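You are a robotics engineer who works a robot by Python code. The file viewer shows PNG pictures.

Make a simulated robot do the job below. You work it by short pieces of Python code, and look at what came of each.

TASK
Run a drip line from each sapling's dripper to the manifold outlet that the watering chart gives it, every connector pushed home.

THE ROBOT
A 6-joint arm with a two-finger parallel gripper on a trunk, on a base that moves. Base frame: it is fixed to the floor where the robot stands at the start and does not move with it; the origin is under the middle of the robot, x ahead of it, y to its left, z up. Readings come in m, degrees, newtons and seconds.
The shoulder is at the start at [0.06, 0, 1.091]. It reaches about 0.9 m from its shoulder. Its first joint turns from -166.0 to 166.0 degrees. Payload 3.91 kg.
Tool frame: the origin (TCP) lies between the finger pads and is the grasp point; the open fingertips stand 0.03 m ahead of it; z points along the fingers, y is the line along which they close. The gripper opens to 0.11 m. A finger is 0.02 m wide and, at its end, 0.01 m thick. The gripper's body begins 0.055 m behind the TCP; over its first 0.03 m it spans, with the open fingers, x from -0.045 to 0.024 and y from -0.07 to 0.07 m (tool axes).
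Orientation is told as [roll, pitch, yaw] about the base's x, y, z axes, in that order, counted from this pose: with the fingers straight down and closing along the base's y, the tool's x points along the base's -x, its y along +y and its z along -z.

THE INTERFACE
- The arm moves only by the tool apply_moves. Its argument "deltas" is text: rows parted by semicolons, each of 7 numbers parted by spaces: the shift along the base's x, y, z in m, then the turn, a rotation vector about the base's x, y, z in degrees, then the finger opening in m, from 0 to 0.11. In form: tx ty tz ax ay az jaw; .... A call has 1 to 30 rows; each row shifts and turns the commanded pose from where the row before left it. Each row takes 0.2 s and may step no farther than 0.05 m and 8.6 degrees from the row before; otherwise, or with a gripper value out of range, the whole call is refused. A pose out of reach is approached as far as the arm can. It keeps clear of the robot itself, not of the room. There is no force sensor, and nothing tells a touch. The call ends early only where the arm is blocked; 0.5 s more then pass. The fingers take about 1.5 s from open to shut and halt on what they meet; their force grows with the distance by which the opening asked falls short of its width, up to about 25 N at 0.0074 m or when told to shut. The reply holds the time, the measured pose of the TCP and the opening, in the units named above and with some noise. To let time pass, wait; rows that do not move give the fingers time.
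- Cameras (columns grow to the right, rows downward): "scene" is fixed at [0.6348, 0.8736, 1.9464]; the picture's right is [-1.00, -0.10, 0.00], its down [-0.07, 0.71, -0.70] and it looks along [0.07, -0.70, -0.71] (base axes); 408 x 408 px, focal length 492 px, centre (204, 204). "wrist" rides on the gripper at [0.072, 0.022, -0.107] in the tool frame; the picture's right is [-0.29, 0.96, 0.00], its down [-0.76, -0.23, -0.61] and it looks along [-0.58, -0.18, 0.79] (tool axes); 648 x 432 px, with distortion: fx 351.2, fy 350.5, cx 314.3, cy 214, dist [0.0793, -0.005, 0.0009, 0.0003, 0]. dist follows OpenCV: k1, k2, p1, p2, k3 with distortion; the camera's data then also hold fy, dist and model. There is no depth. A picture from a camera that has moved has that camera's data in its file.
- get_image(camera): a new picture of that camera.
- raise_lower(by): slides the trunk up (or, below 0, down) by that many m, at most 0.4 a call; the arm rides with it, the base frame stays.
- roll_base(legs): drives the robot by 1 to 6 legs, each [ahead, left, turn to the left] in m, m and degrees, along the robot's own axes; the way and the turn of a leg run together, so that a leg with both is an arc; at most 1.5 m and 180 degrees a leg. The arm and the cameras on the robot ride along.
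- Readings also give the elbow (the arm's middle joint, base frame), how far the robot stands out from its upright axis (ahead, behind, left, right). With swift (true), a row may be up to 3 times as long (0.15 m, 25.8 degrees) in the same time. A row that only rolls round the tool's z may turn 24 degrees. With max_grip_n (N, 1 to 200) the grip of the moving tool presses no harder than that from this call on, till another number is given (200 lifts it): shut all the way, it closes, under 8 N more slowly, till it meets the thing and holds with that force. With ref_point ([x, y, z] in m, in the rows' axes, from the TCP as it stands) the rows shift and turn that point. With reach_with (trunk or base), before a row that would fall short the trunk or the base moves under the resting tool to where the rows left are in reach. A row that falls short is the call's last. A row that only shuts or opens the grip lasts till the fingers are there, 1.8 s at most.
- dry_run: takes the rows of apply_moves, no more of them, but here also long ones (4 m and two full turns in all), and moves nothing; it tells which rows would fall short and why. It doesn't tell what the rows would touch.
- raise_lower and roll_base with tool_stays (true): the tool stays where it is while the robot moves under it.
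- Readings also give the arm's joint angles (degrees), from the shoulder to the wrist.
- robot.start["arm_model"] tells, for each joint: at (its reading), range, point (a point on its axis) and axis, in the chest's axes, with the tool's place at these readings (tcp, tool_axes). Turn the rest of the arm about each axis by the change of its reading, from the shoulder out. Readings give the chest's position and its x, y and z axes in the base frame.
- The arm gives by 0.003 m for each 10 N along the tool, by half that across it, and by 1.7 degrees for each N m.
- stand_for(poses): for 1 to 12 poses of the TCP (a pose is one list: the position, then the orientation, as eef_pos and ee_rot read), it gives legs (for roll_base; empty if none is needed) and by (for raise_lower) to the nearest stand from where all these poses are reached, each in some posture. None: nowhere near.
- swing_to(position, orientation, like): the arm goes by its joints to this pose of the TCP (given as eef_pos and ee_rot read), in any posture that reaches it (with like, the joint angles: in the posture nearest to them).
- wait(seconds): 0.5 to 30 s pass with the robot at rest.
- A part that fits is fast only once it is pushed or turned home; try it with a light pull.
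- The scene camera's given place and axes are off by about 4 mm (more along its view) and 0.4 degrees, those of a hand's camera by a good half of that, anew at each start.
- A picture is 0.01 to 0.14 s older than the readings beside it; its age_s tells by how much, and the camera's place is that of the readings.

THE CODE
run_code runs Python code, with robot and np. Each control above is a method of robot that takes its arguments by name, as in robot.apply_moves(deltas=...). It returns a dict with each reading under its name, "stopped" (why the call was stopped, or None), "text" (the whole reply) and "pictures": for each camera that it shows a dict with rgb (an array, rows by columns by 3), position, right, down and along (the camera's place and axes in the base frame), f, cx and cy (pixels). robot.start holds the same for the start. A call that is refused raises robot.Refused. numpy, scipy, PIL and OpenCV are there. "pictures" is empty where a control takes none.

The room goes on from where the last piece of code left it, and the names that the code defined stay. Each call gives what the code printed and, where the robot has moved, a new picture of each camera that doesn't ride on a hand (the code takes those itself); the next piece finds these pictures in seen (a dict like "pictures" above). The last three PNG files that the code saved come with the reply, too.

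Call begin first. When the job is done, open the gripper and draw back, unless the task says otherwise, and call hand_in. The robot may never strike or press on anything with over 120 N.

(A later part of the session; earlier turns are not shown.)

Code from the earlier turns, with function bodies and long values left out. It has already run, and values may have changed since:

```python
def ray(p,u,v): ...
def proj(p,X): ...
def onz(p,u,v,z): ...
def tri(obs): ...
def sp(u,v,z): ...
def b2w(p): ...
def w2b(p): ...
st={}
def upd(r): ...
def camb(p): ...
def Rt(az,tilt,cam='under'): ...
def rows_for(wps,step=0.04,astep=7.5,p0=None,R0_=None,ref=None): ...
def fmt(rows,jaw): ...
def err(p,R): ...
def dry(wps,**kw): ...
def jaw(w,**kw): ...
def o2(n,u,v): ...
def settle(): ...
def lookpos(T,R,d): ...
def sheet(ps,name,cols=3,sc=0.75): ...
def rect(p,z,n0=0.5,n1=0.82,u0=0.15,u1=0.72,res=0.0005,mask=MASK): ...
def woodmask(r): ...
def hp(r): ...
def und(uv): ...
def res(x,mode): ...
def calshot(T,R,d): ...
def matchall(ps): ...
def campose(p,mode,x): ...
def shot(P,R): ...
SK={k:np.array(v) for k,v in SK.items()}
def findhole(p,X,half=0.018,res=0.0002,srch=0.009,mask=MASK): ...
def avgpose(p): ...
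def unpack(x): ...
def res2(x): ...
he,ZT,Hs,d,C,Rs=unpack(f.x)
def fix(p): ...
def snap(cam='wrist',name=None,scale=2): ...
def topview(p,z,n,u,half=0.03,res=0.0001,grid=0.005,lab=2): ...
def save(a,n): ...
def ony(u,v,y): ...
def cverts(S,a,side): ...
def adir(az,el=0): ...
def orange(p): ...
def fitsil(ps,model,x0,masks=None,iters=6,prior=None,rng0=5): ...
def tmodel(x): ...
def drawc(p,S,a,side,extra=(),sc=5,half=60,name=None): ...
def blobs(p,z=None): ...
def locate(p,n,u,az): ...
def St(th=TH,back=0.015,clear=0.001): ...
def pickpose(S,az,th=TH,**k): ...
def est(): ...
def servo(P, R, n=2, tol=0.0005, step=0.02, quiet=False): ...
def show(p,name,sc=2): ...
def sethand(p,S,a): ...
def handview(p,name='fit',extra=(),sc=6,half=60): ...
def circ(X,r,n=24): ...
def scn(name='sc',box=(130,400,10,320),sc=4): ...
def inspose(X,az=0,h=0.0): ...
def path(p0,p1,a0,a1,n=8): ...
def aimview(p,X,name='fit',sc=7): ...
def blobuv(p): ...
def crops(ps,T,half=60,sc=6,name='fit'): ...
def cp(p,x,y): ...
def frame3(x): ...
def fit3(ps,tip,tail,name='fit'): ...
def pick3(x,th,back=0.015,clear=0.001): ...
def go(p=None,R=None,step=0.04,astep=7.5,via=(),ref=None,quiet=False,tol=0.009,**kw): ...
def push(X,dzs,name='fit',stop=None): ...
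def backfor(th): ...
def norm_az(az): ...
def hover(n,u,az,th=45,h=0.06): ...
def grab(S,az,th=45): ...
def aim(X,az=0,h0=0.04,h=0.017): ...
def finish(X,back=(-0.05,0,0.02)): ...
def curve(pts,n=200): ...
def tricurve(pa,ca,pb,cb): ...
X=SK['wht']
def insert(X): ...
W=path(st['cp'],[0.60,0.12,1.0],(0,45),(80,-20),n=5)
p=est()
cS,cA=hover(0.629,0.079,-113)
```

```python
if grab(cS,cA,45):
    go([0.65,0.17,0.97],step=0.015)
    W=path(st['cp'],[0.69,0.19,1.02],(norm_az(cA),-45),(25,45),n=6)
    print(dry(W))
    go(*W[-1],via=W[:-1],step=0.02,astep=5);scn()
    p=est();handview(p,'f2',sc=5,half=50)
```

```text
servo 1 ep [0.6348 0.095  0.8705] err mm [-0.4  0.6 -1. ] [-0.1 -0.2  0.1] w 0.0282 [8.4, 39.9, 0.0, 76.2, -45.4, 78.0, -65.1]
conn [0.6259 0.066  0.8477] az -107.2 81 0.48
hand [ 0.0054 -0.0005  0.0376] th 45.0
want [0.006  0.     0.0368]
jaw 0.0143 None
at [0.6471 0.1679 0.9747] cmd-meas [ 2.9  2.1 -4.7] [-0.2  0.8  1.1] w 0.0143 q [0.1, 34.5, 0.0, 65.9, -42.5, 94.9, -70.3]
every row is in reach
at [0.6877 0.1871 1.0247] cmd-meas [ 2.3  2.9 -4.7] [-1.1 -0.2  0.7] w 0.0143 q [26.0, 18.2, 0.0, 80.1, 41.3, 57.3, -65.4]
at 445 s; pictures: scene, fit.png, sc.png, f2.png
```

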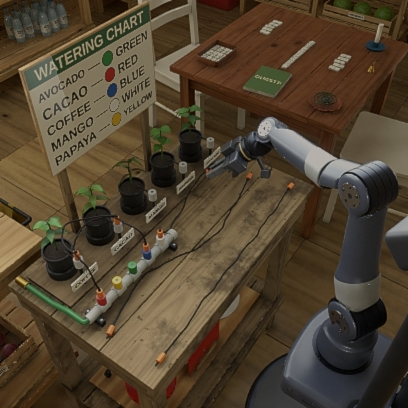

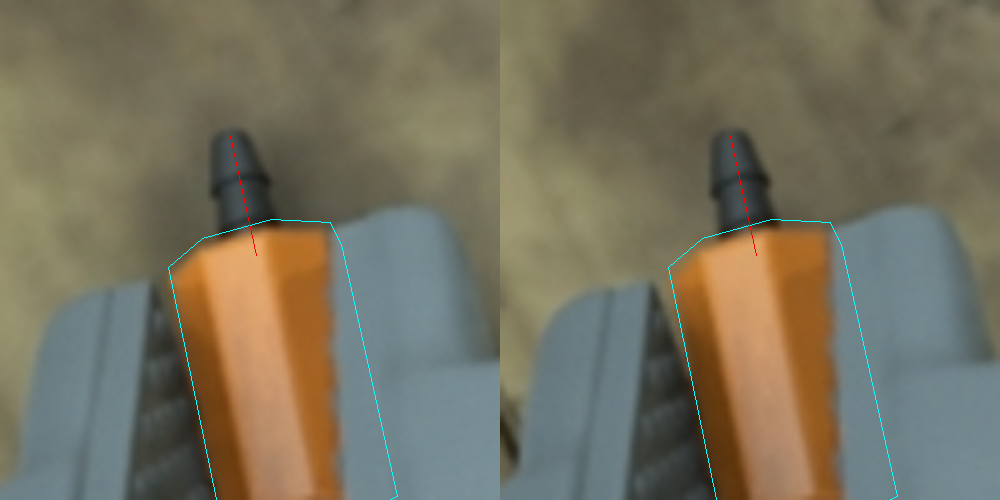

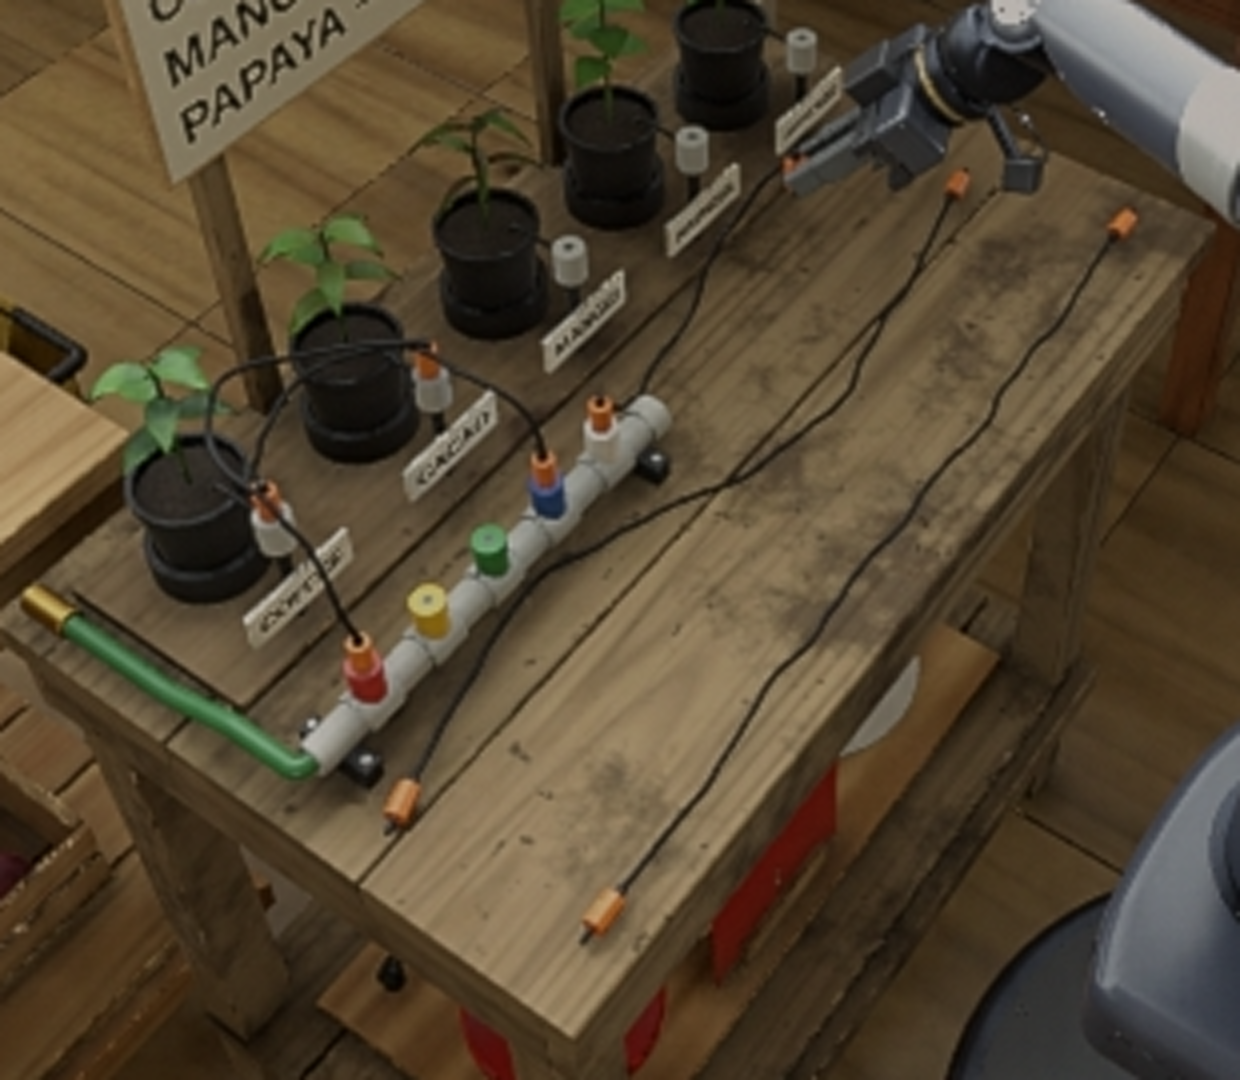

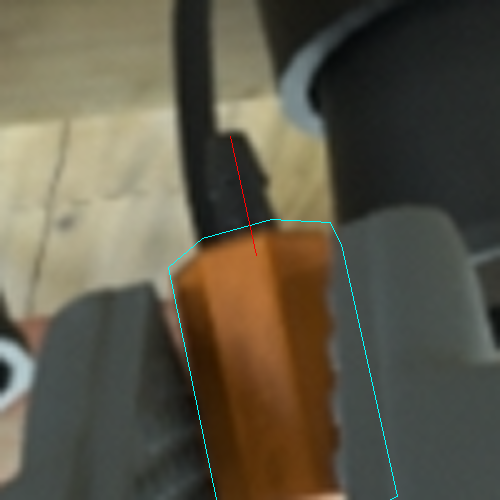

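```python
X=SK['mango']
P,R=inspose(X,10,0.055)
go(P+[-0.03,-0.04,0],R,step=0.012,astep=4);scn('sc0',box=(150,280,100,230),sc=7)
go(P,R,step=0.01);p=est();show(p,'h');scn(box=(150,280,100,230),sc=7);
```

```text
at [0.7726 0.2668 1.0491] cmd-meas [ 1.8  2.7 -5.6] [-0.8  0.3  0.5] w 0.0143 q [8.4, 22.9, 0.0, 70.0, 19.2, 44.8, -26.2]
at [0.8023 0.3083 1.0479] cmd-meas [ 2.   1.2 -4.4] [-0.8  0.2  0.6] w 0.0143 q [3.1, 27.0, 0.0, 64.4, 13.6, 44.9, -18.2]
at 450 s; pictures: scene, sc0.png, h.png, sc.png
```

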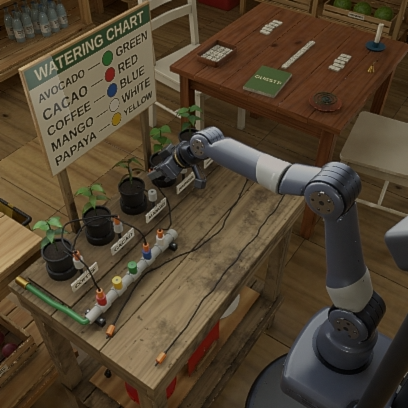

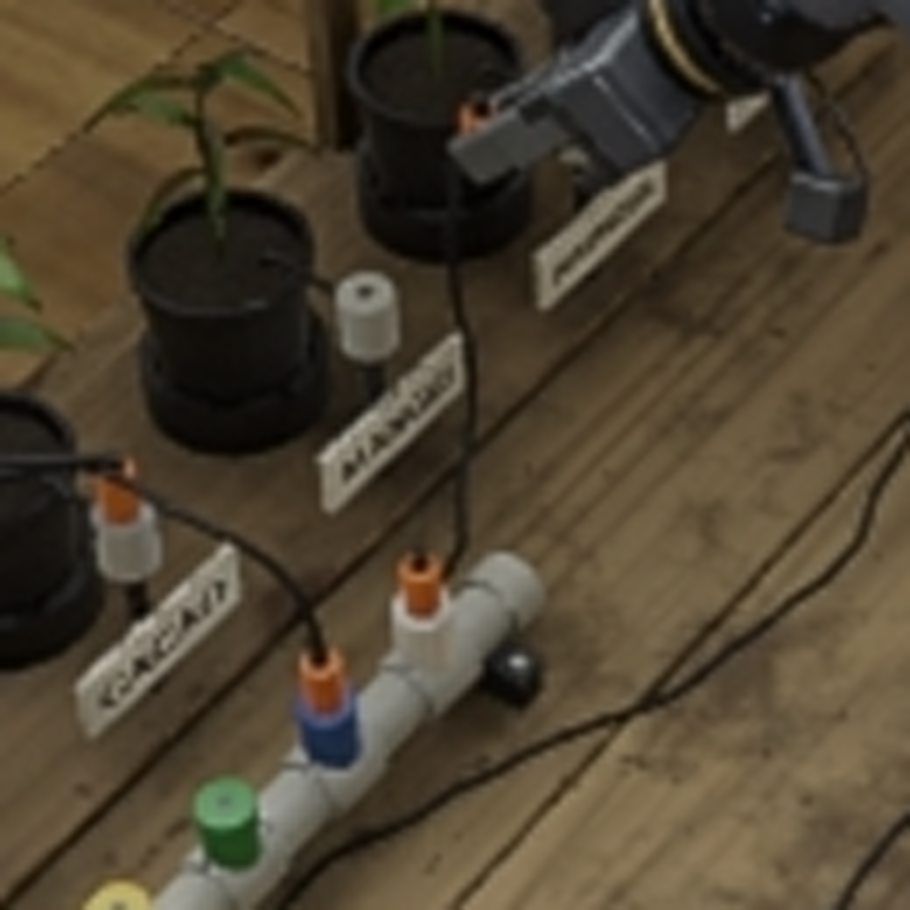

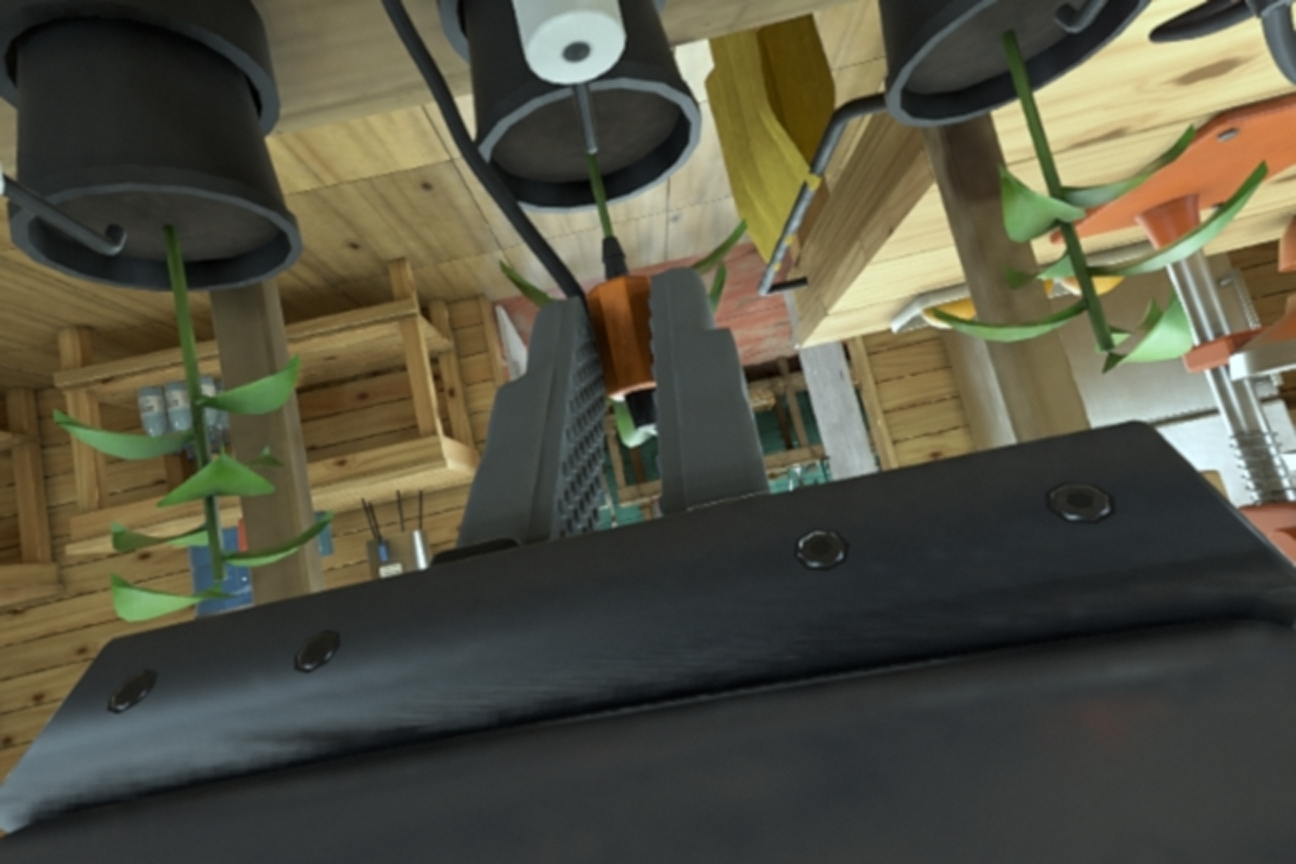

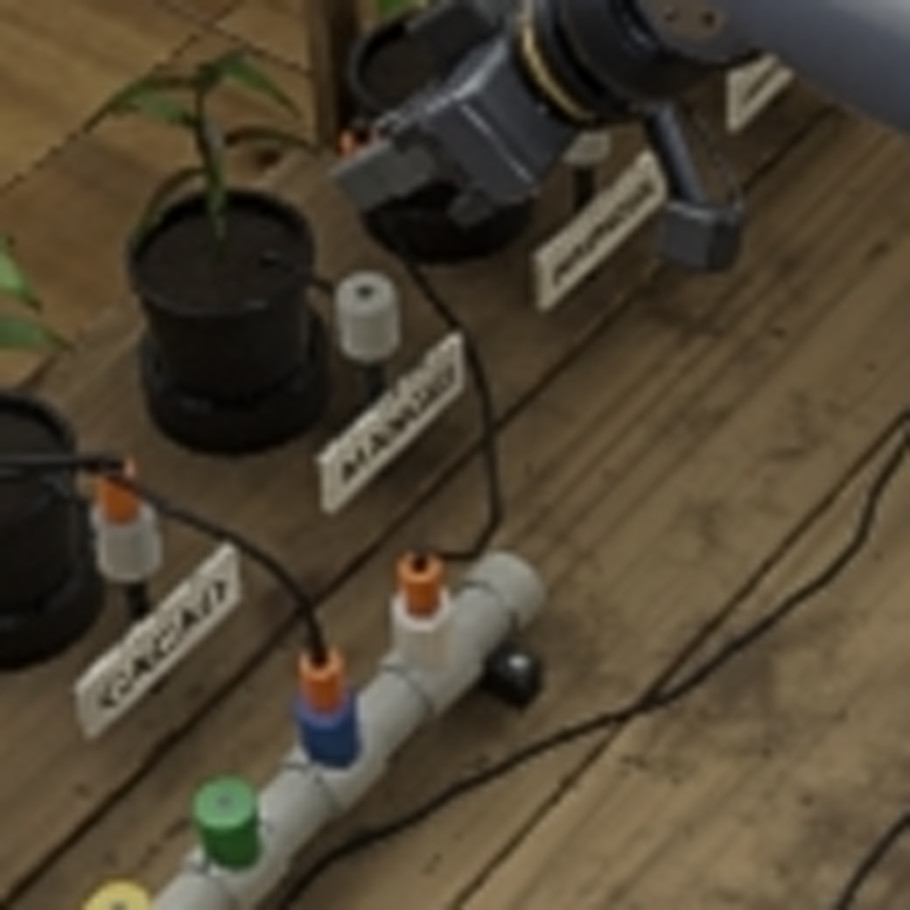

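```python
p=aim(X,10,h0=0.03)
```

```text
at [0.8017 0.3081 1.0206] cmd-meas [ 2.6  1.4 -2.1] [-0.8  0.2  0.6] w 0.0143 q [3.0, 27.6, 0.0, 67.9, 14.7, 40.9, -19.6]
servo 2 ep [0.8058 0.3093 1.0047] err mm [-1.4  0.1  0.9] [-0.  -0.2 -0.4] w 0.0143 [2.9, 28.8, 0.0, 69.0, 15.3, 39.0, -21.5]
shoulder [ 1.3  0.  16. ] [-0.0043  0.0004 -1.    ]
at 454 s; pictures: scene, fit.png, h.png, sc.png
```

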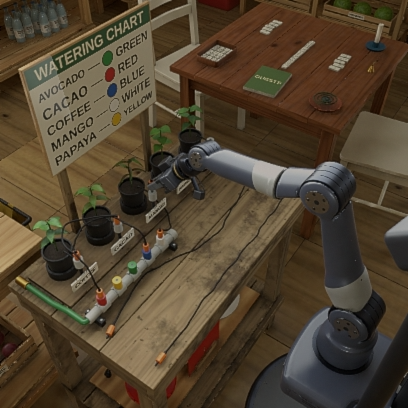

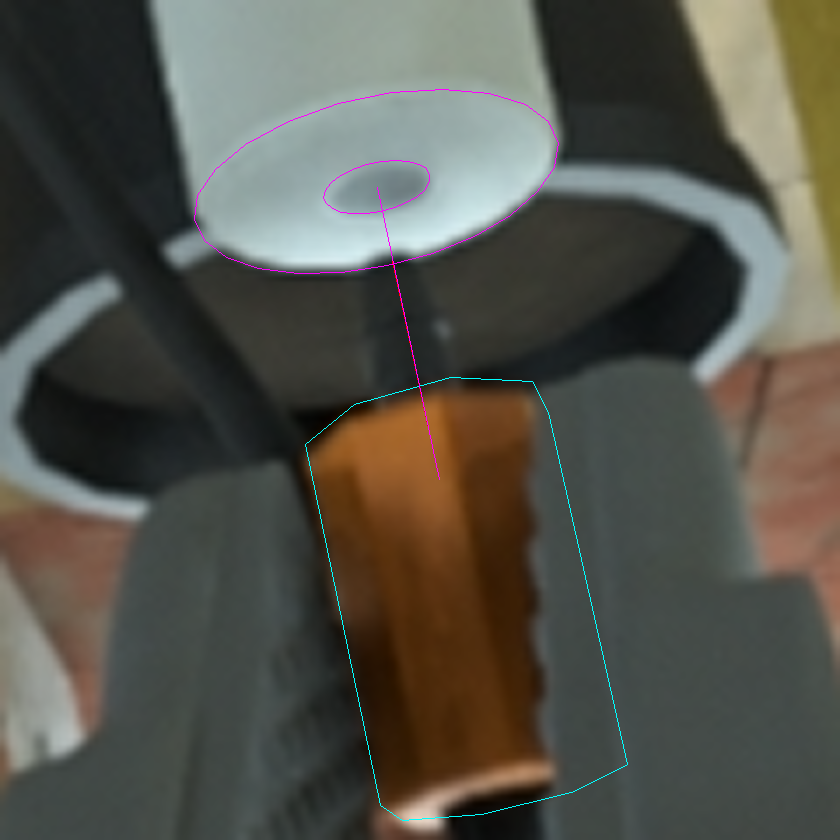

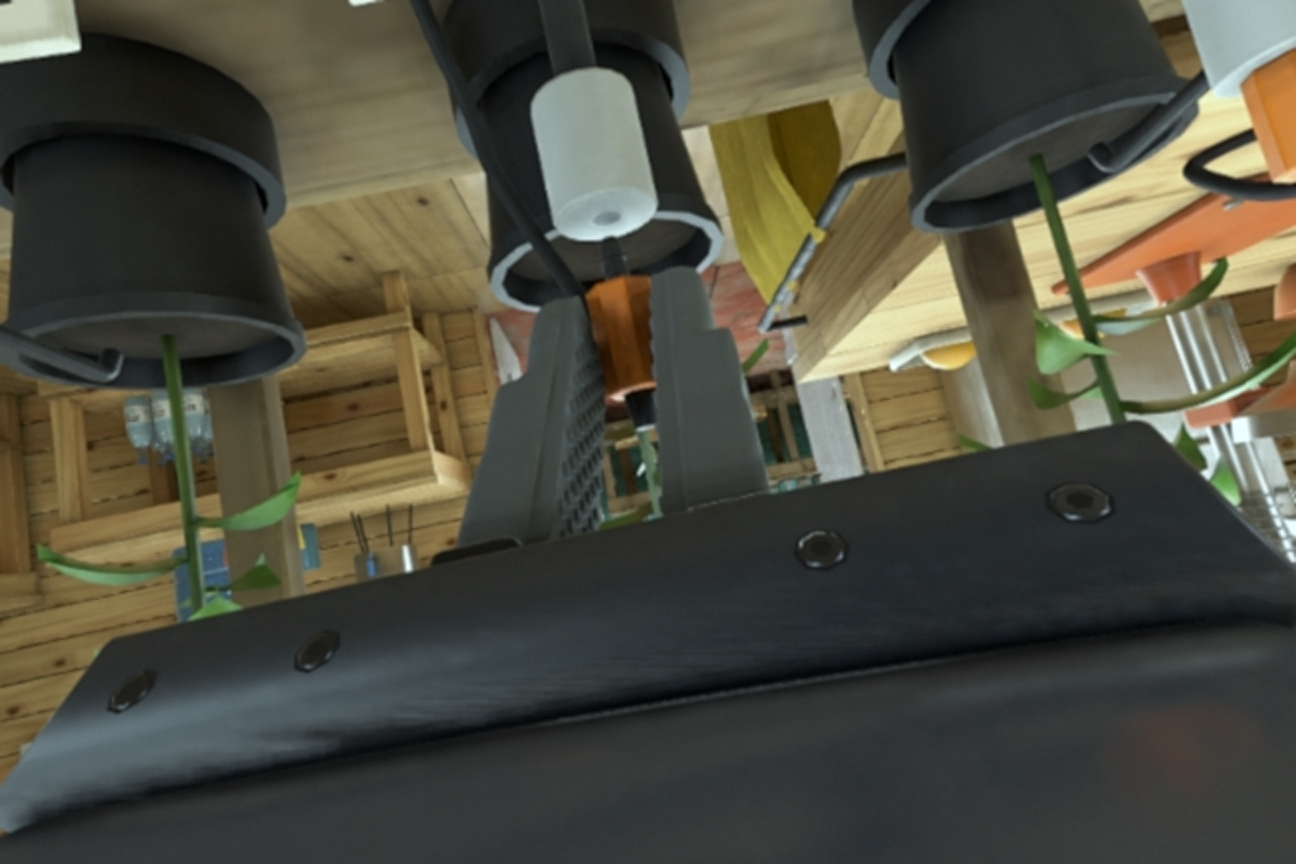

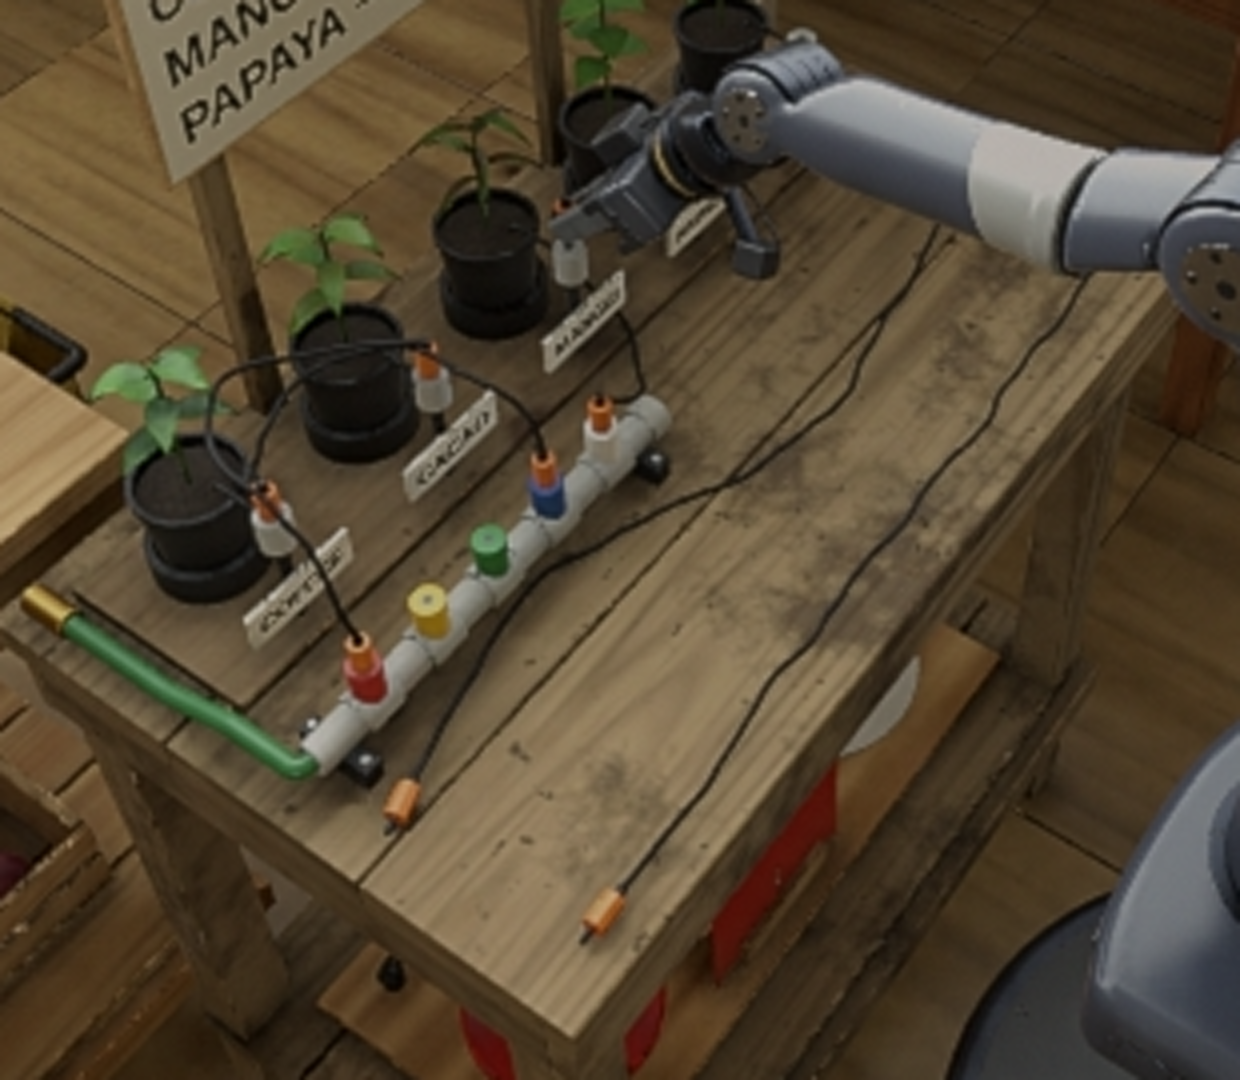

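```python
go(st['cp']+[-0.0007,0,0],quiet=True)
p=insert(X)
```

```text
cmd h 10.0 shoulder [-0.  -0.7  9.3] axis [-0.004  0.001 -1.   ] w 0.0143
cmd h 7.2 shoulder [1.6 0.  7.3] axis [ 0.001  0.002 -1.   ] w 0.0143
cmd h 4.2 shoulder [0.8 0.3 7.3] axis [ 0.004  0.002 -1.   ] w 0.0143
cmd h 0.3 shoulder [0.9 0.2 4. ] axis [ 0.007  0.003 -1.   ] w 0.0143
cmd h -2.5 shoulder [ 1.2 -0.8  2.1] axis [ 0.014  0.008 -1.   ] w 0.0143
cmd h -4.5 shoulder [ 0.2 -0.7  0.1] axis [ 0.013  0.008 -1.   ] w 0.0143
cmd h -6.0 shoulder [ 1.  -0.  -0.9] axis [ 0.013  0.007 -1.   ] w 0.0143
cmd h -7.5 shoulder [ 0.6  0.4 -0.9] axis [ 0.013  0.008 -1.   ] w 0.0143
cmd h -8.9 shoulder [ 1.   0.4 -0.9] axis [ 0.019  0.007 -1.   ] w 0.0143
at 465 s; pictures: scene, f0.png, fit.png
```

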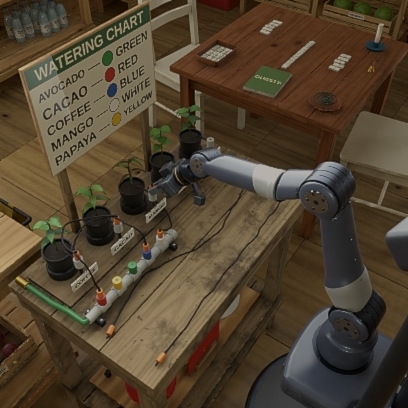

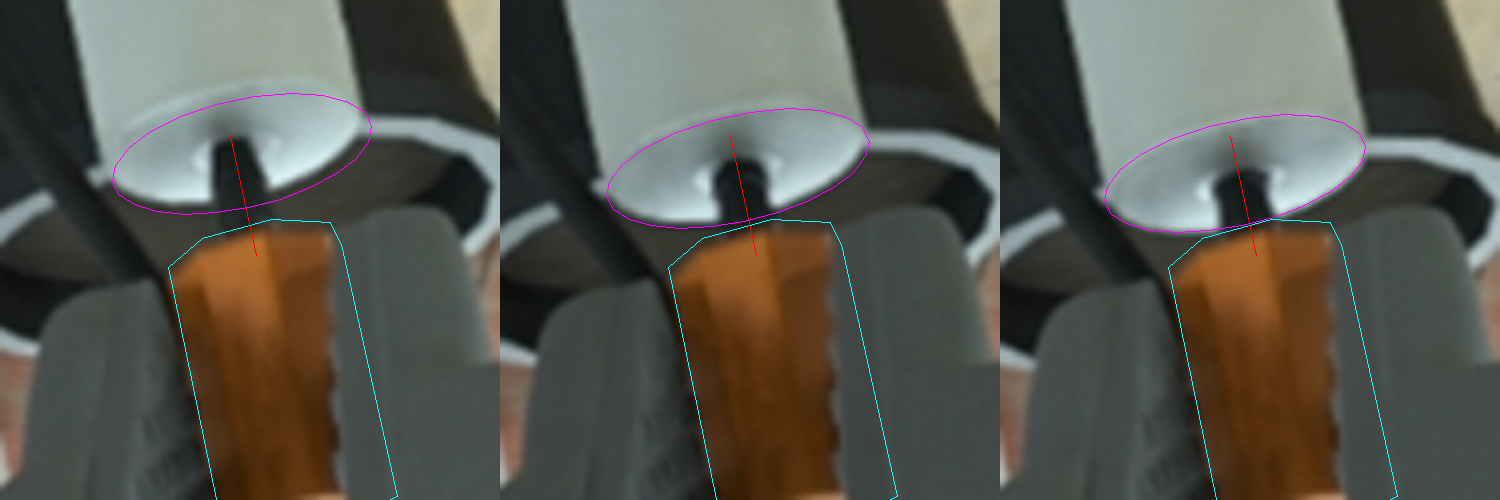

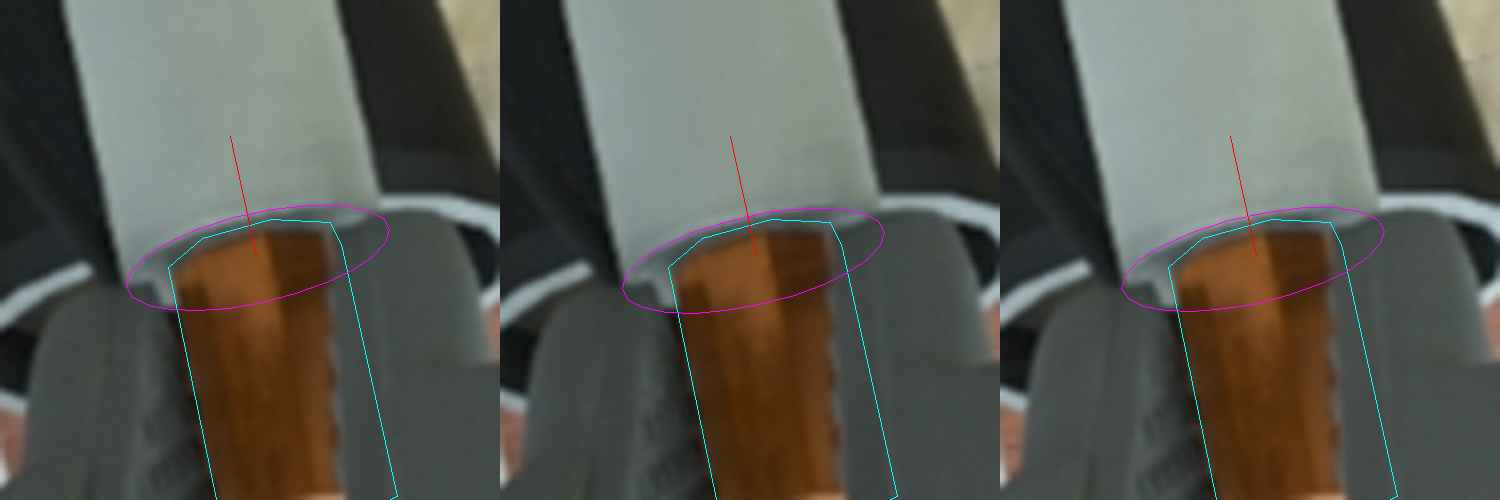

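```python
p=finish(X,back=(-0.05,-0.009,0.02))
go([0.62,0.30,1.05],step=0.03)
go([0.60,0.42,1.06],Rt(0,20));jaw(0.11);p=est();show(p,'v1');scn();
```

```text
cmd h 1.0 shoulder [ 1.4  0.1 -1.1] axis [-0.006  0.006 -1.   ] w 0.0143
cmd h -1.8 shoulder [ 0.9  0.6 -0.5] axis [ 0.003  0.008 -1.   ] w 0.0143
jaw 0.0353 None
at [0.6177 0.2963 1.0554] cmd-meas [ 2.3  3.7 -5.4] [-1.   0.2  0.5] w 0.0353 q [7.3, -1.6, 0.0, 96.1, 18.9, 43.3, -26.5]
at [0.5979 0.4173 1.0643] cmd-meas [ 2.1  2.7 -4.3] [-0.4  0.3  1. ] w 0.0353 q [-17.9, 8.1, 0.0, 76.8, -6.1, 75.8, 19.2]
jaw 0.1097 None
at 475 s; pictures: scene, h.png, v1.png, sc.png
```

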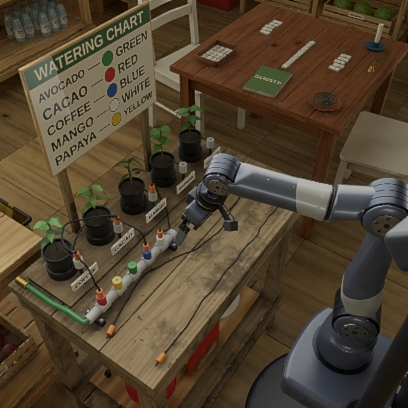

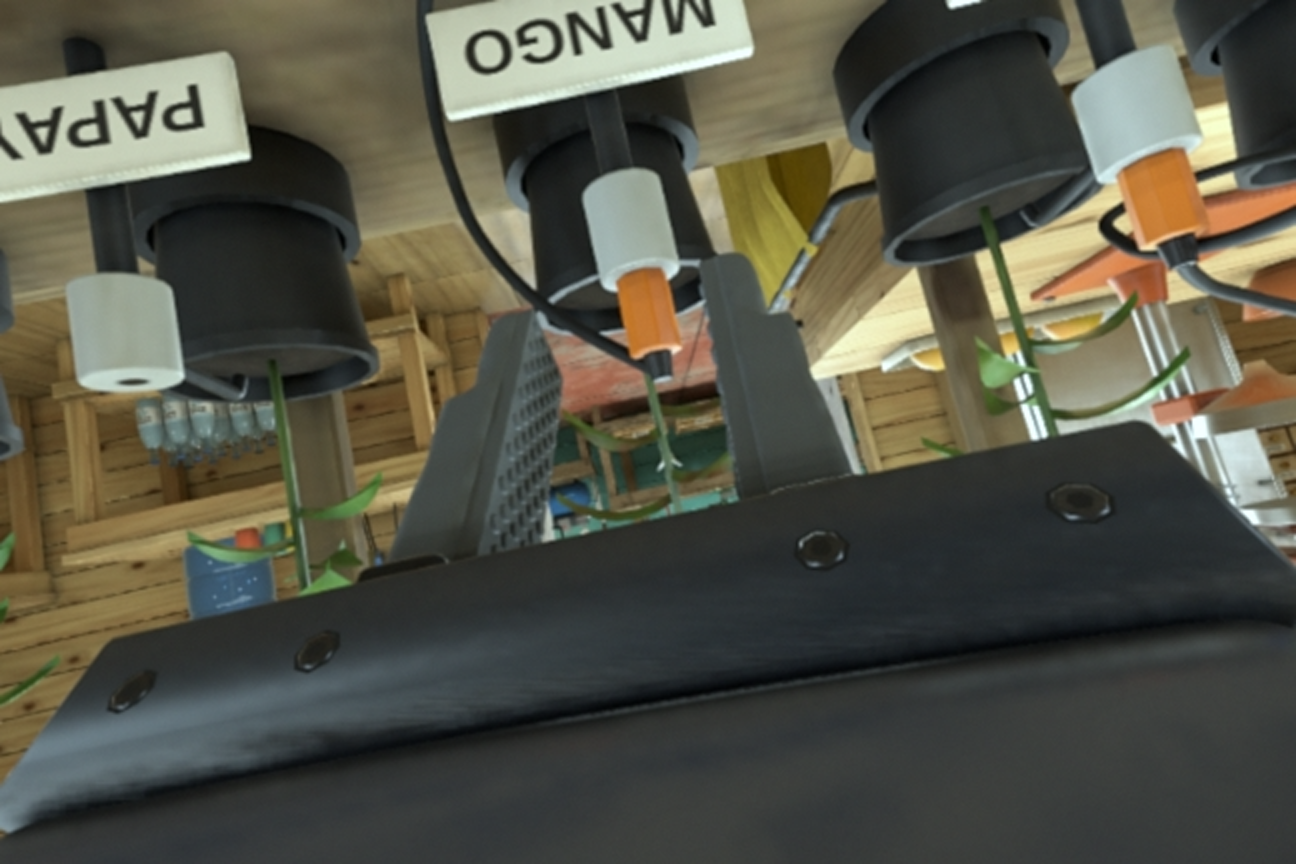

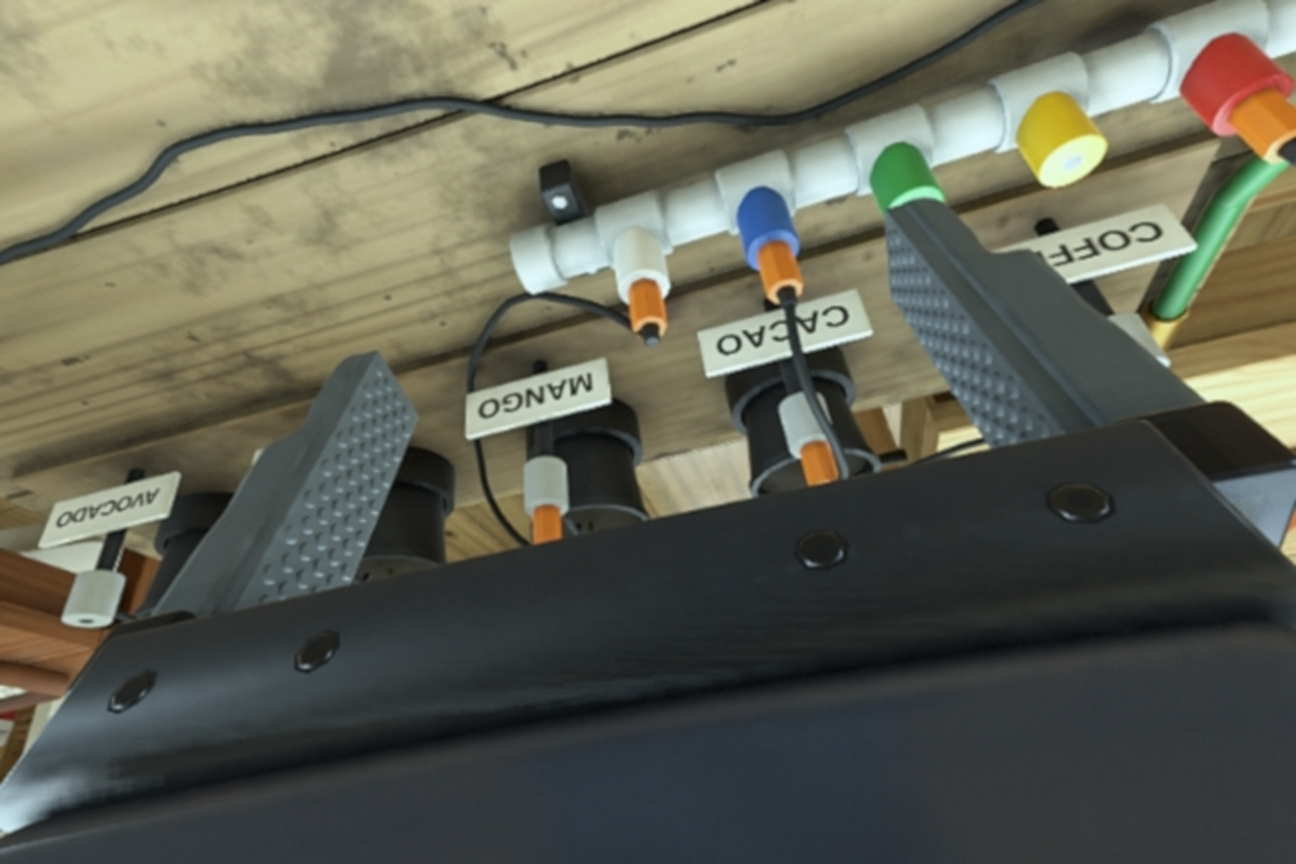

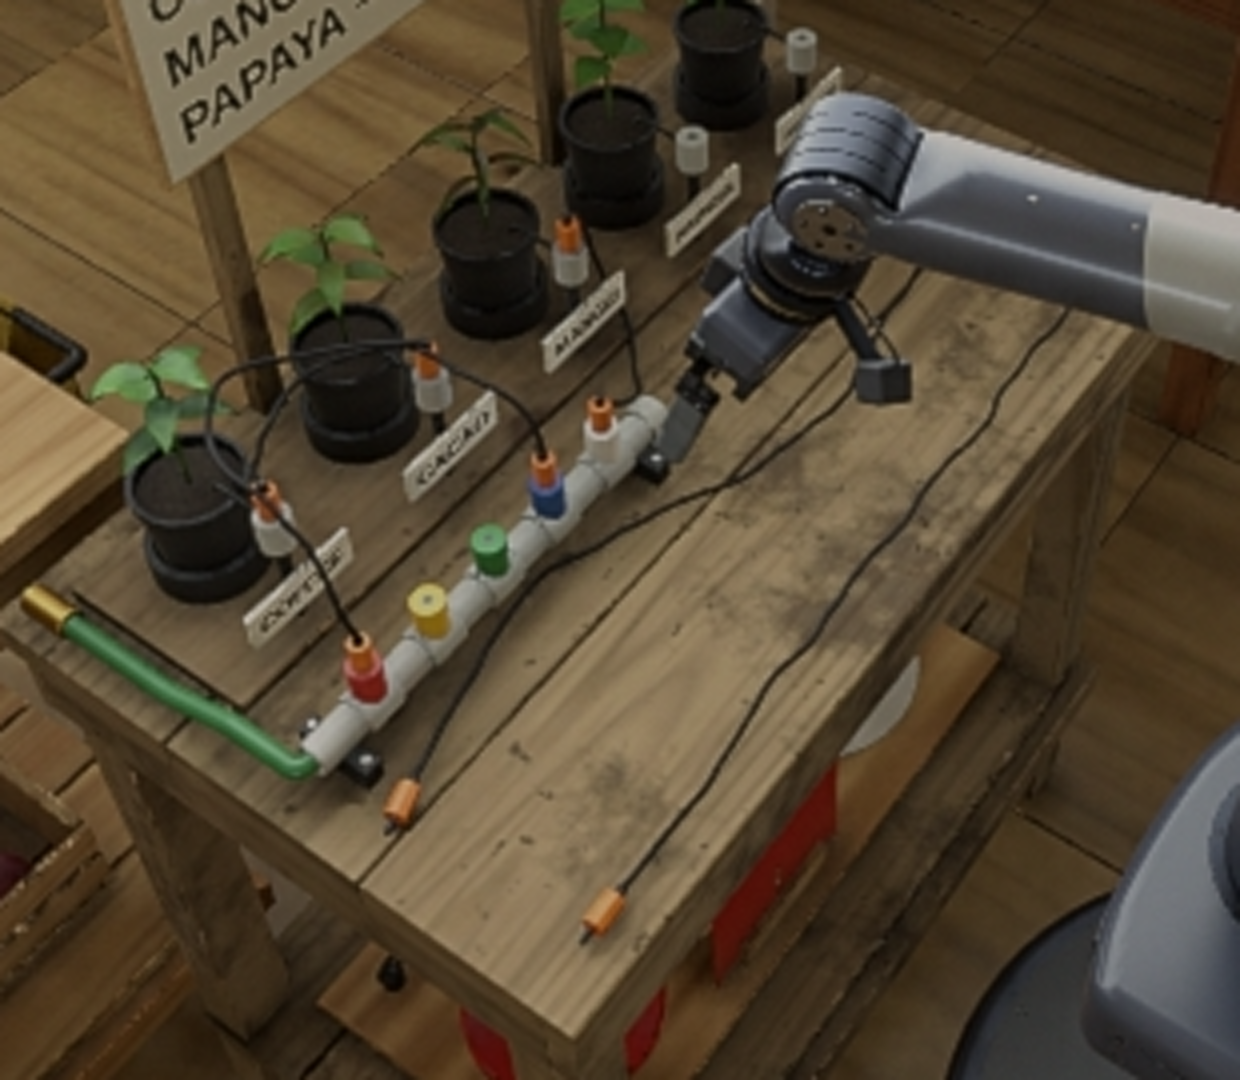

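```python
jaw(0.03)
W=path(st['cp'],[0.62,0.68,1.02],(0,20),(-80,0),n=4);print(dry(W));go(*W[-1],via=W[:-1])
go([0.665,0.69,0.95],Rt(100,-3,'top'));p=est();S,az=locate(p,0.68,0.68,100);show(p,'h');scn();
```

```text
jaw 0.0301 None
every row is in reach
at [0.618  0.6793 1.0244] cmd-meas [ 2.   0.7 -4.4] [0.4 0.3 1. ] w 0.0301 q [-40.8, 45.1, 0.0, 29.5, -0.4, 105.3, 121.5]
at [0.6633 0.6888 0.9549] cmd-meas [ 1.7  1.2 -4.9] [0.2 0.1 1. ] w 0.0301 q [-39.6, 54.5, 0.0, 24.9, -2.8, 102.1, 119.9]
conn [0.6715 0.6907 0.8477] az 109.9 60 0.45
at 481 s; pictures: scene, fit.png, h.png, sc.png
```

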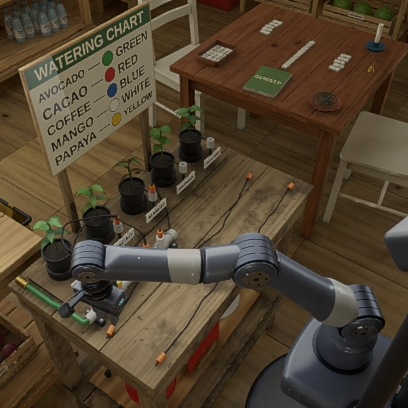

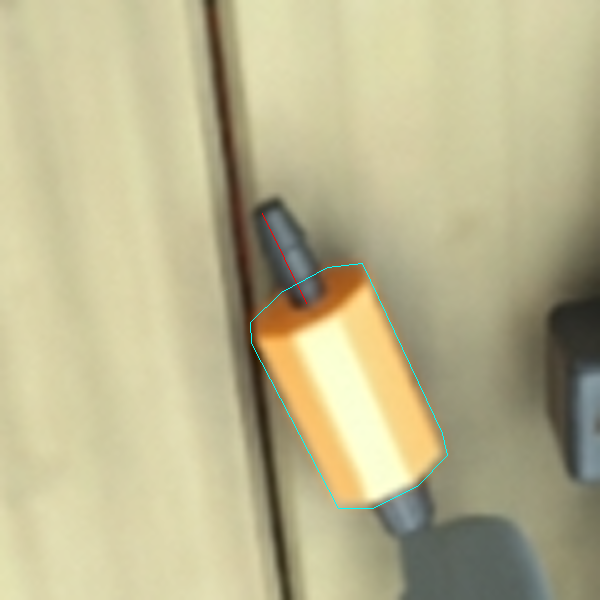

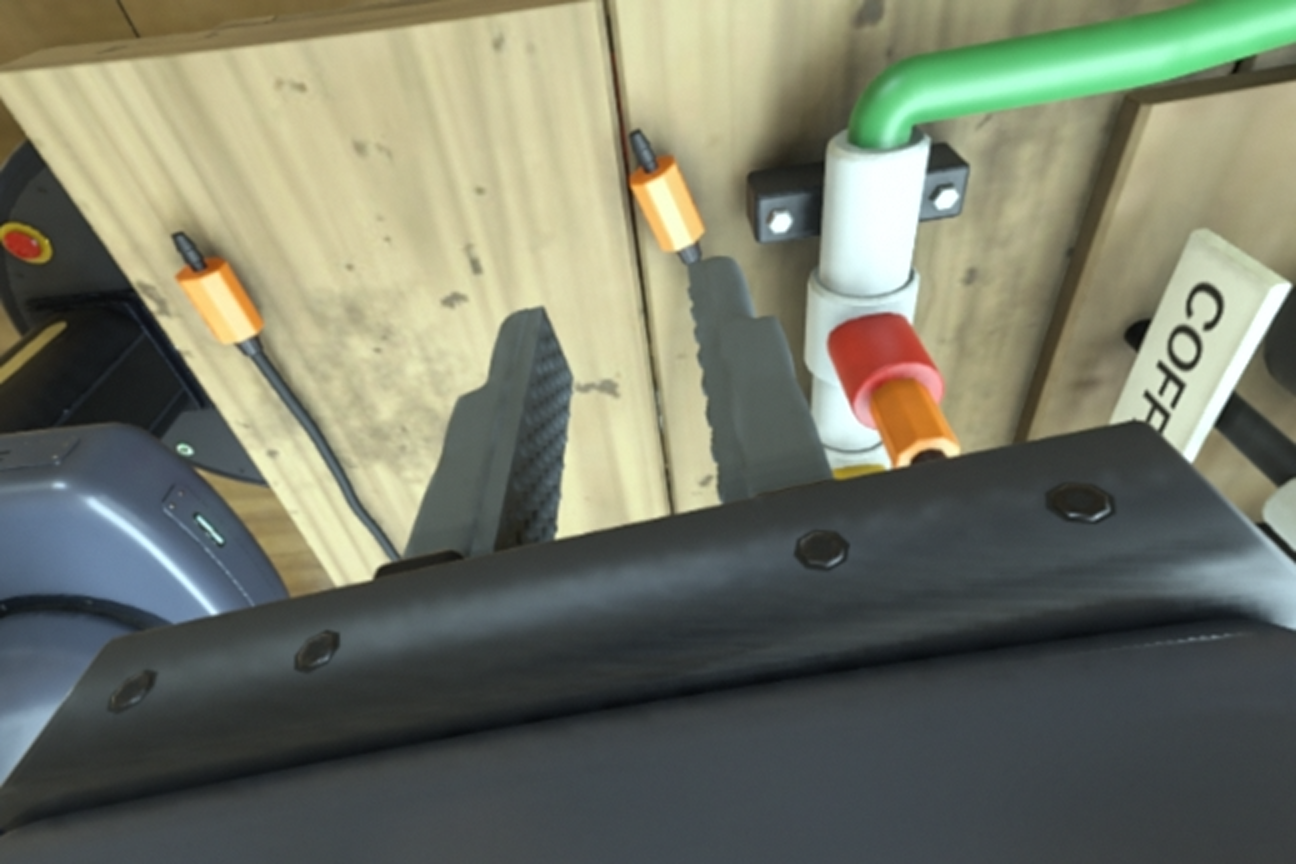

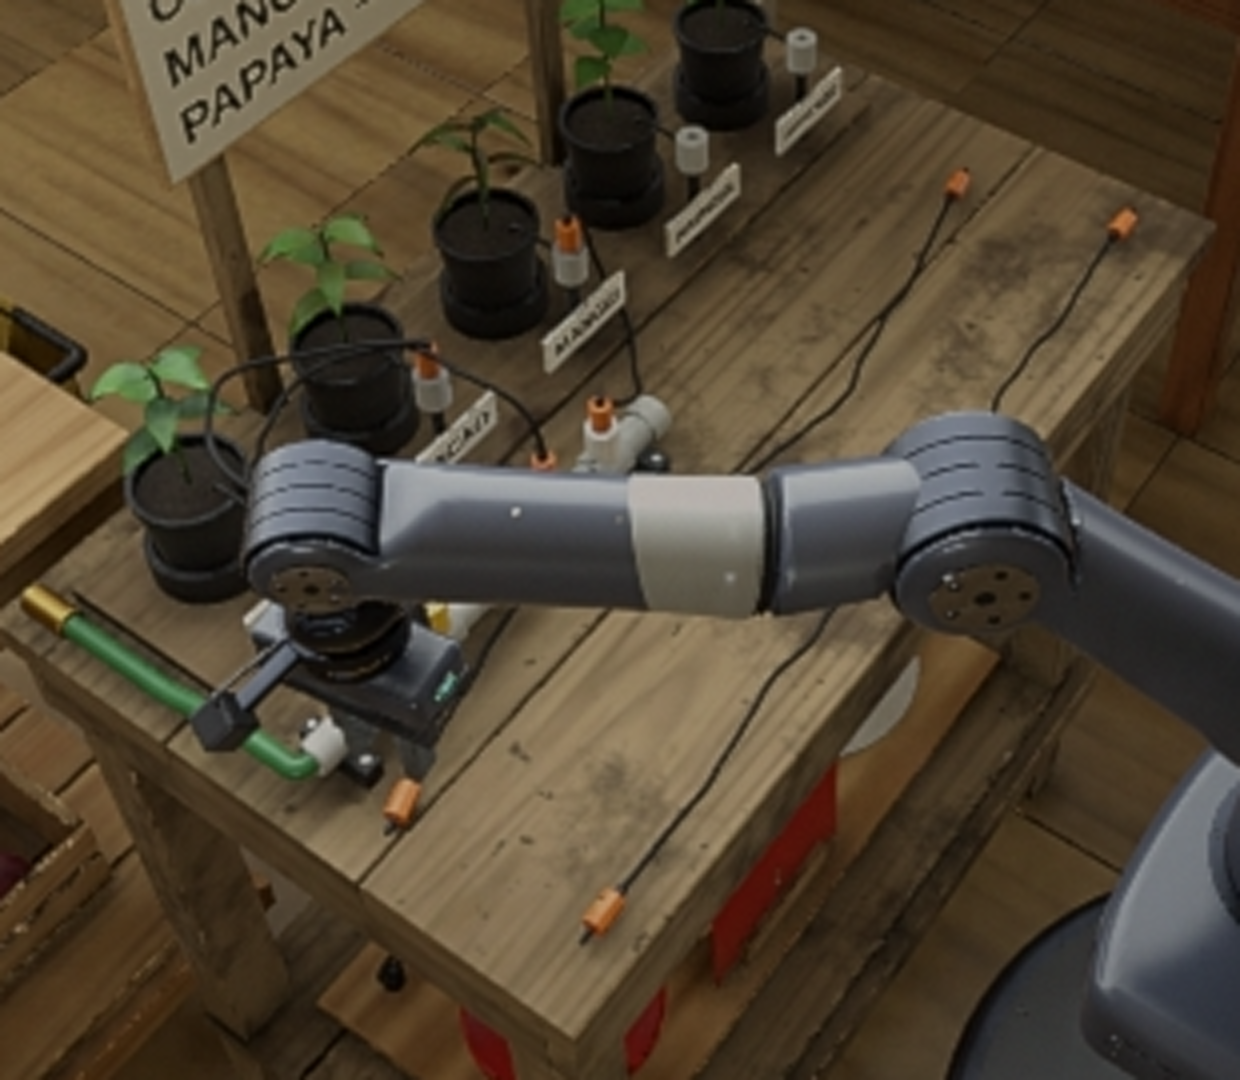

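```python
jaw(0.024)
R=Rt(az,-2,'top');Cc=S-0.007*adir(az);P=np.array([Cc[0]-0.0005,Cc[1],ZT+0.033])
p=servo(P+[0,0,0.025],R,n=1)
S,az=locate(p,*Cc[:2],az);show(p,'h')
Cc=S-0.007*adir(az);P=np.array([Cc[0]-0.0005,Cc[1],ZT+0.033]);print(P)
```

```text
jaw 0.0242 None
servo 1 ep [0.673  0.6842 0.8991] err mm [ 0.4 -0.1 -1. ] [ 0.1  0.2 -0. ] w 0.0242 [-38.4, 54.7, 0.0, 34.0, -2.1, 91.7, 108.2]
conn [0.6711 0.6913 0.8477] az 108.7 73 0.24
[0.6728 0.6847 0.8732]
at 484 s; pictures: scene, fit.png, h.png
```

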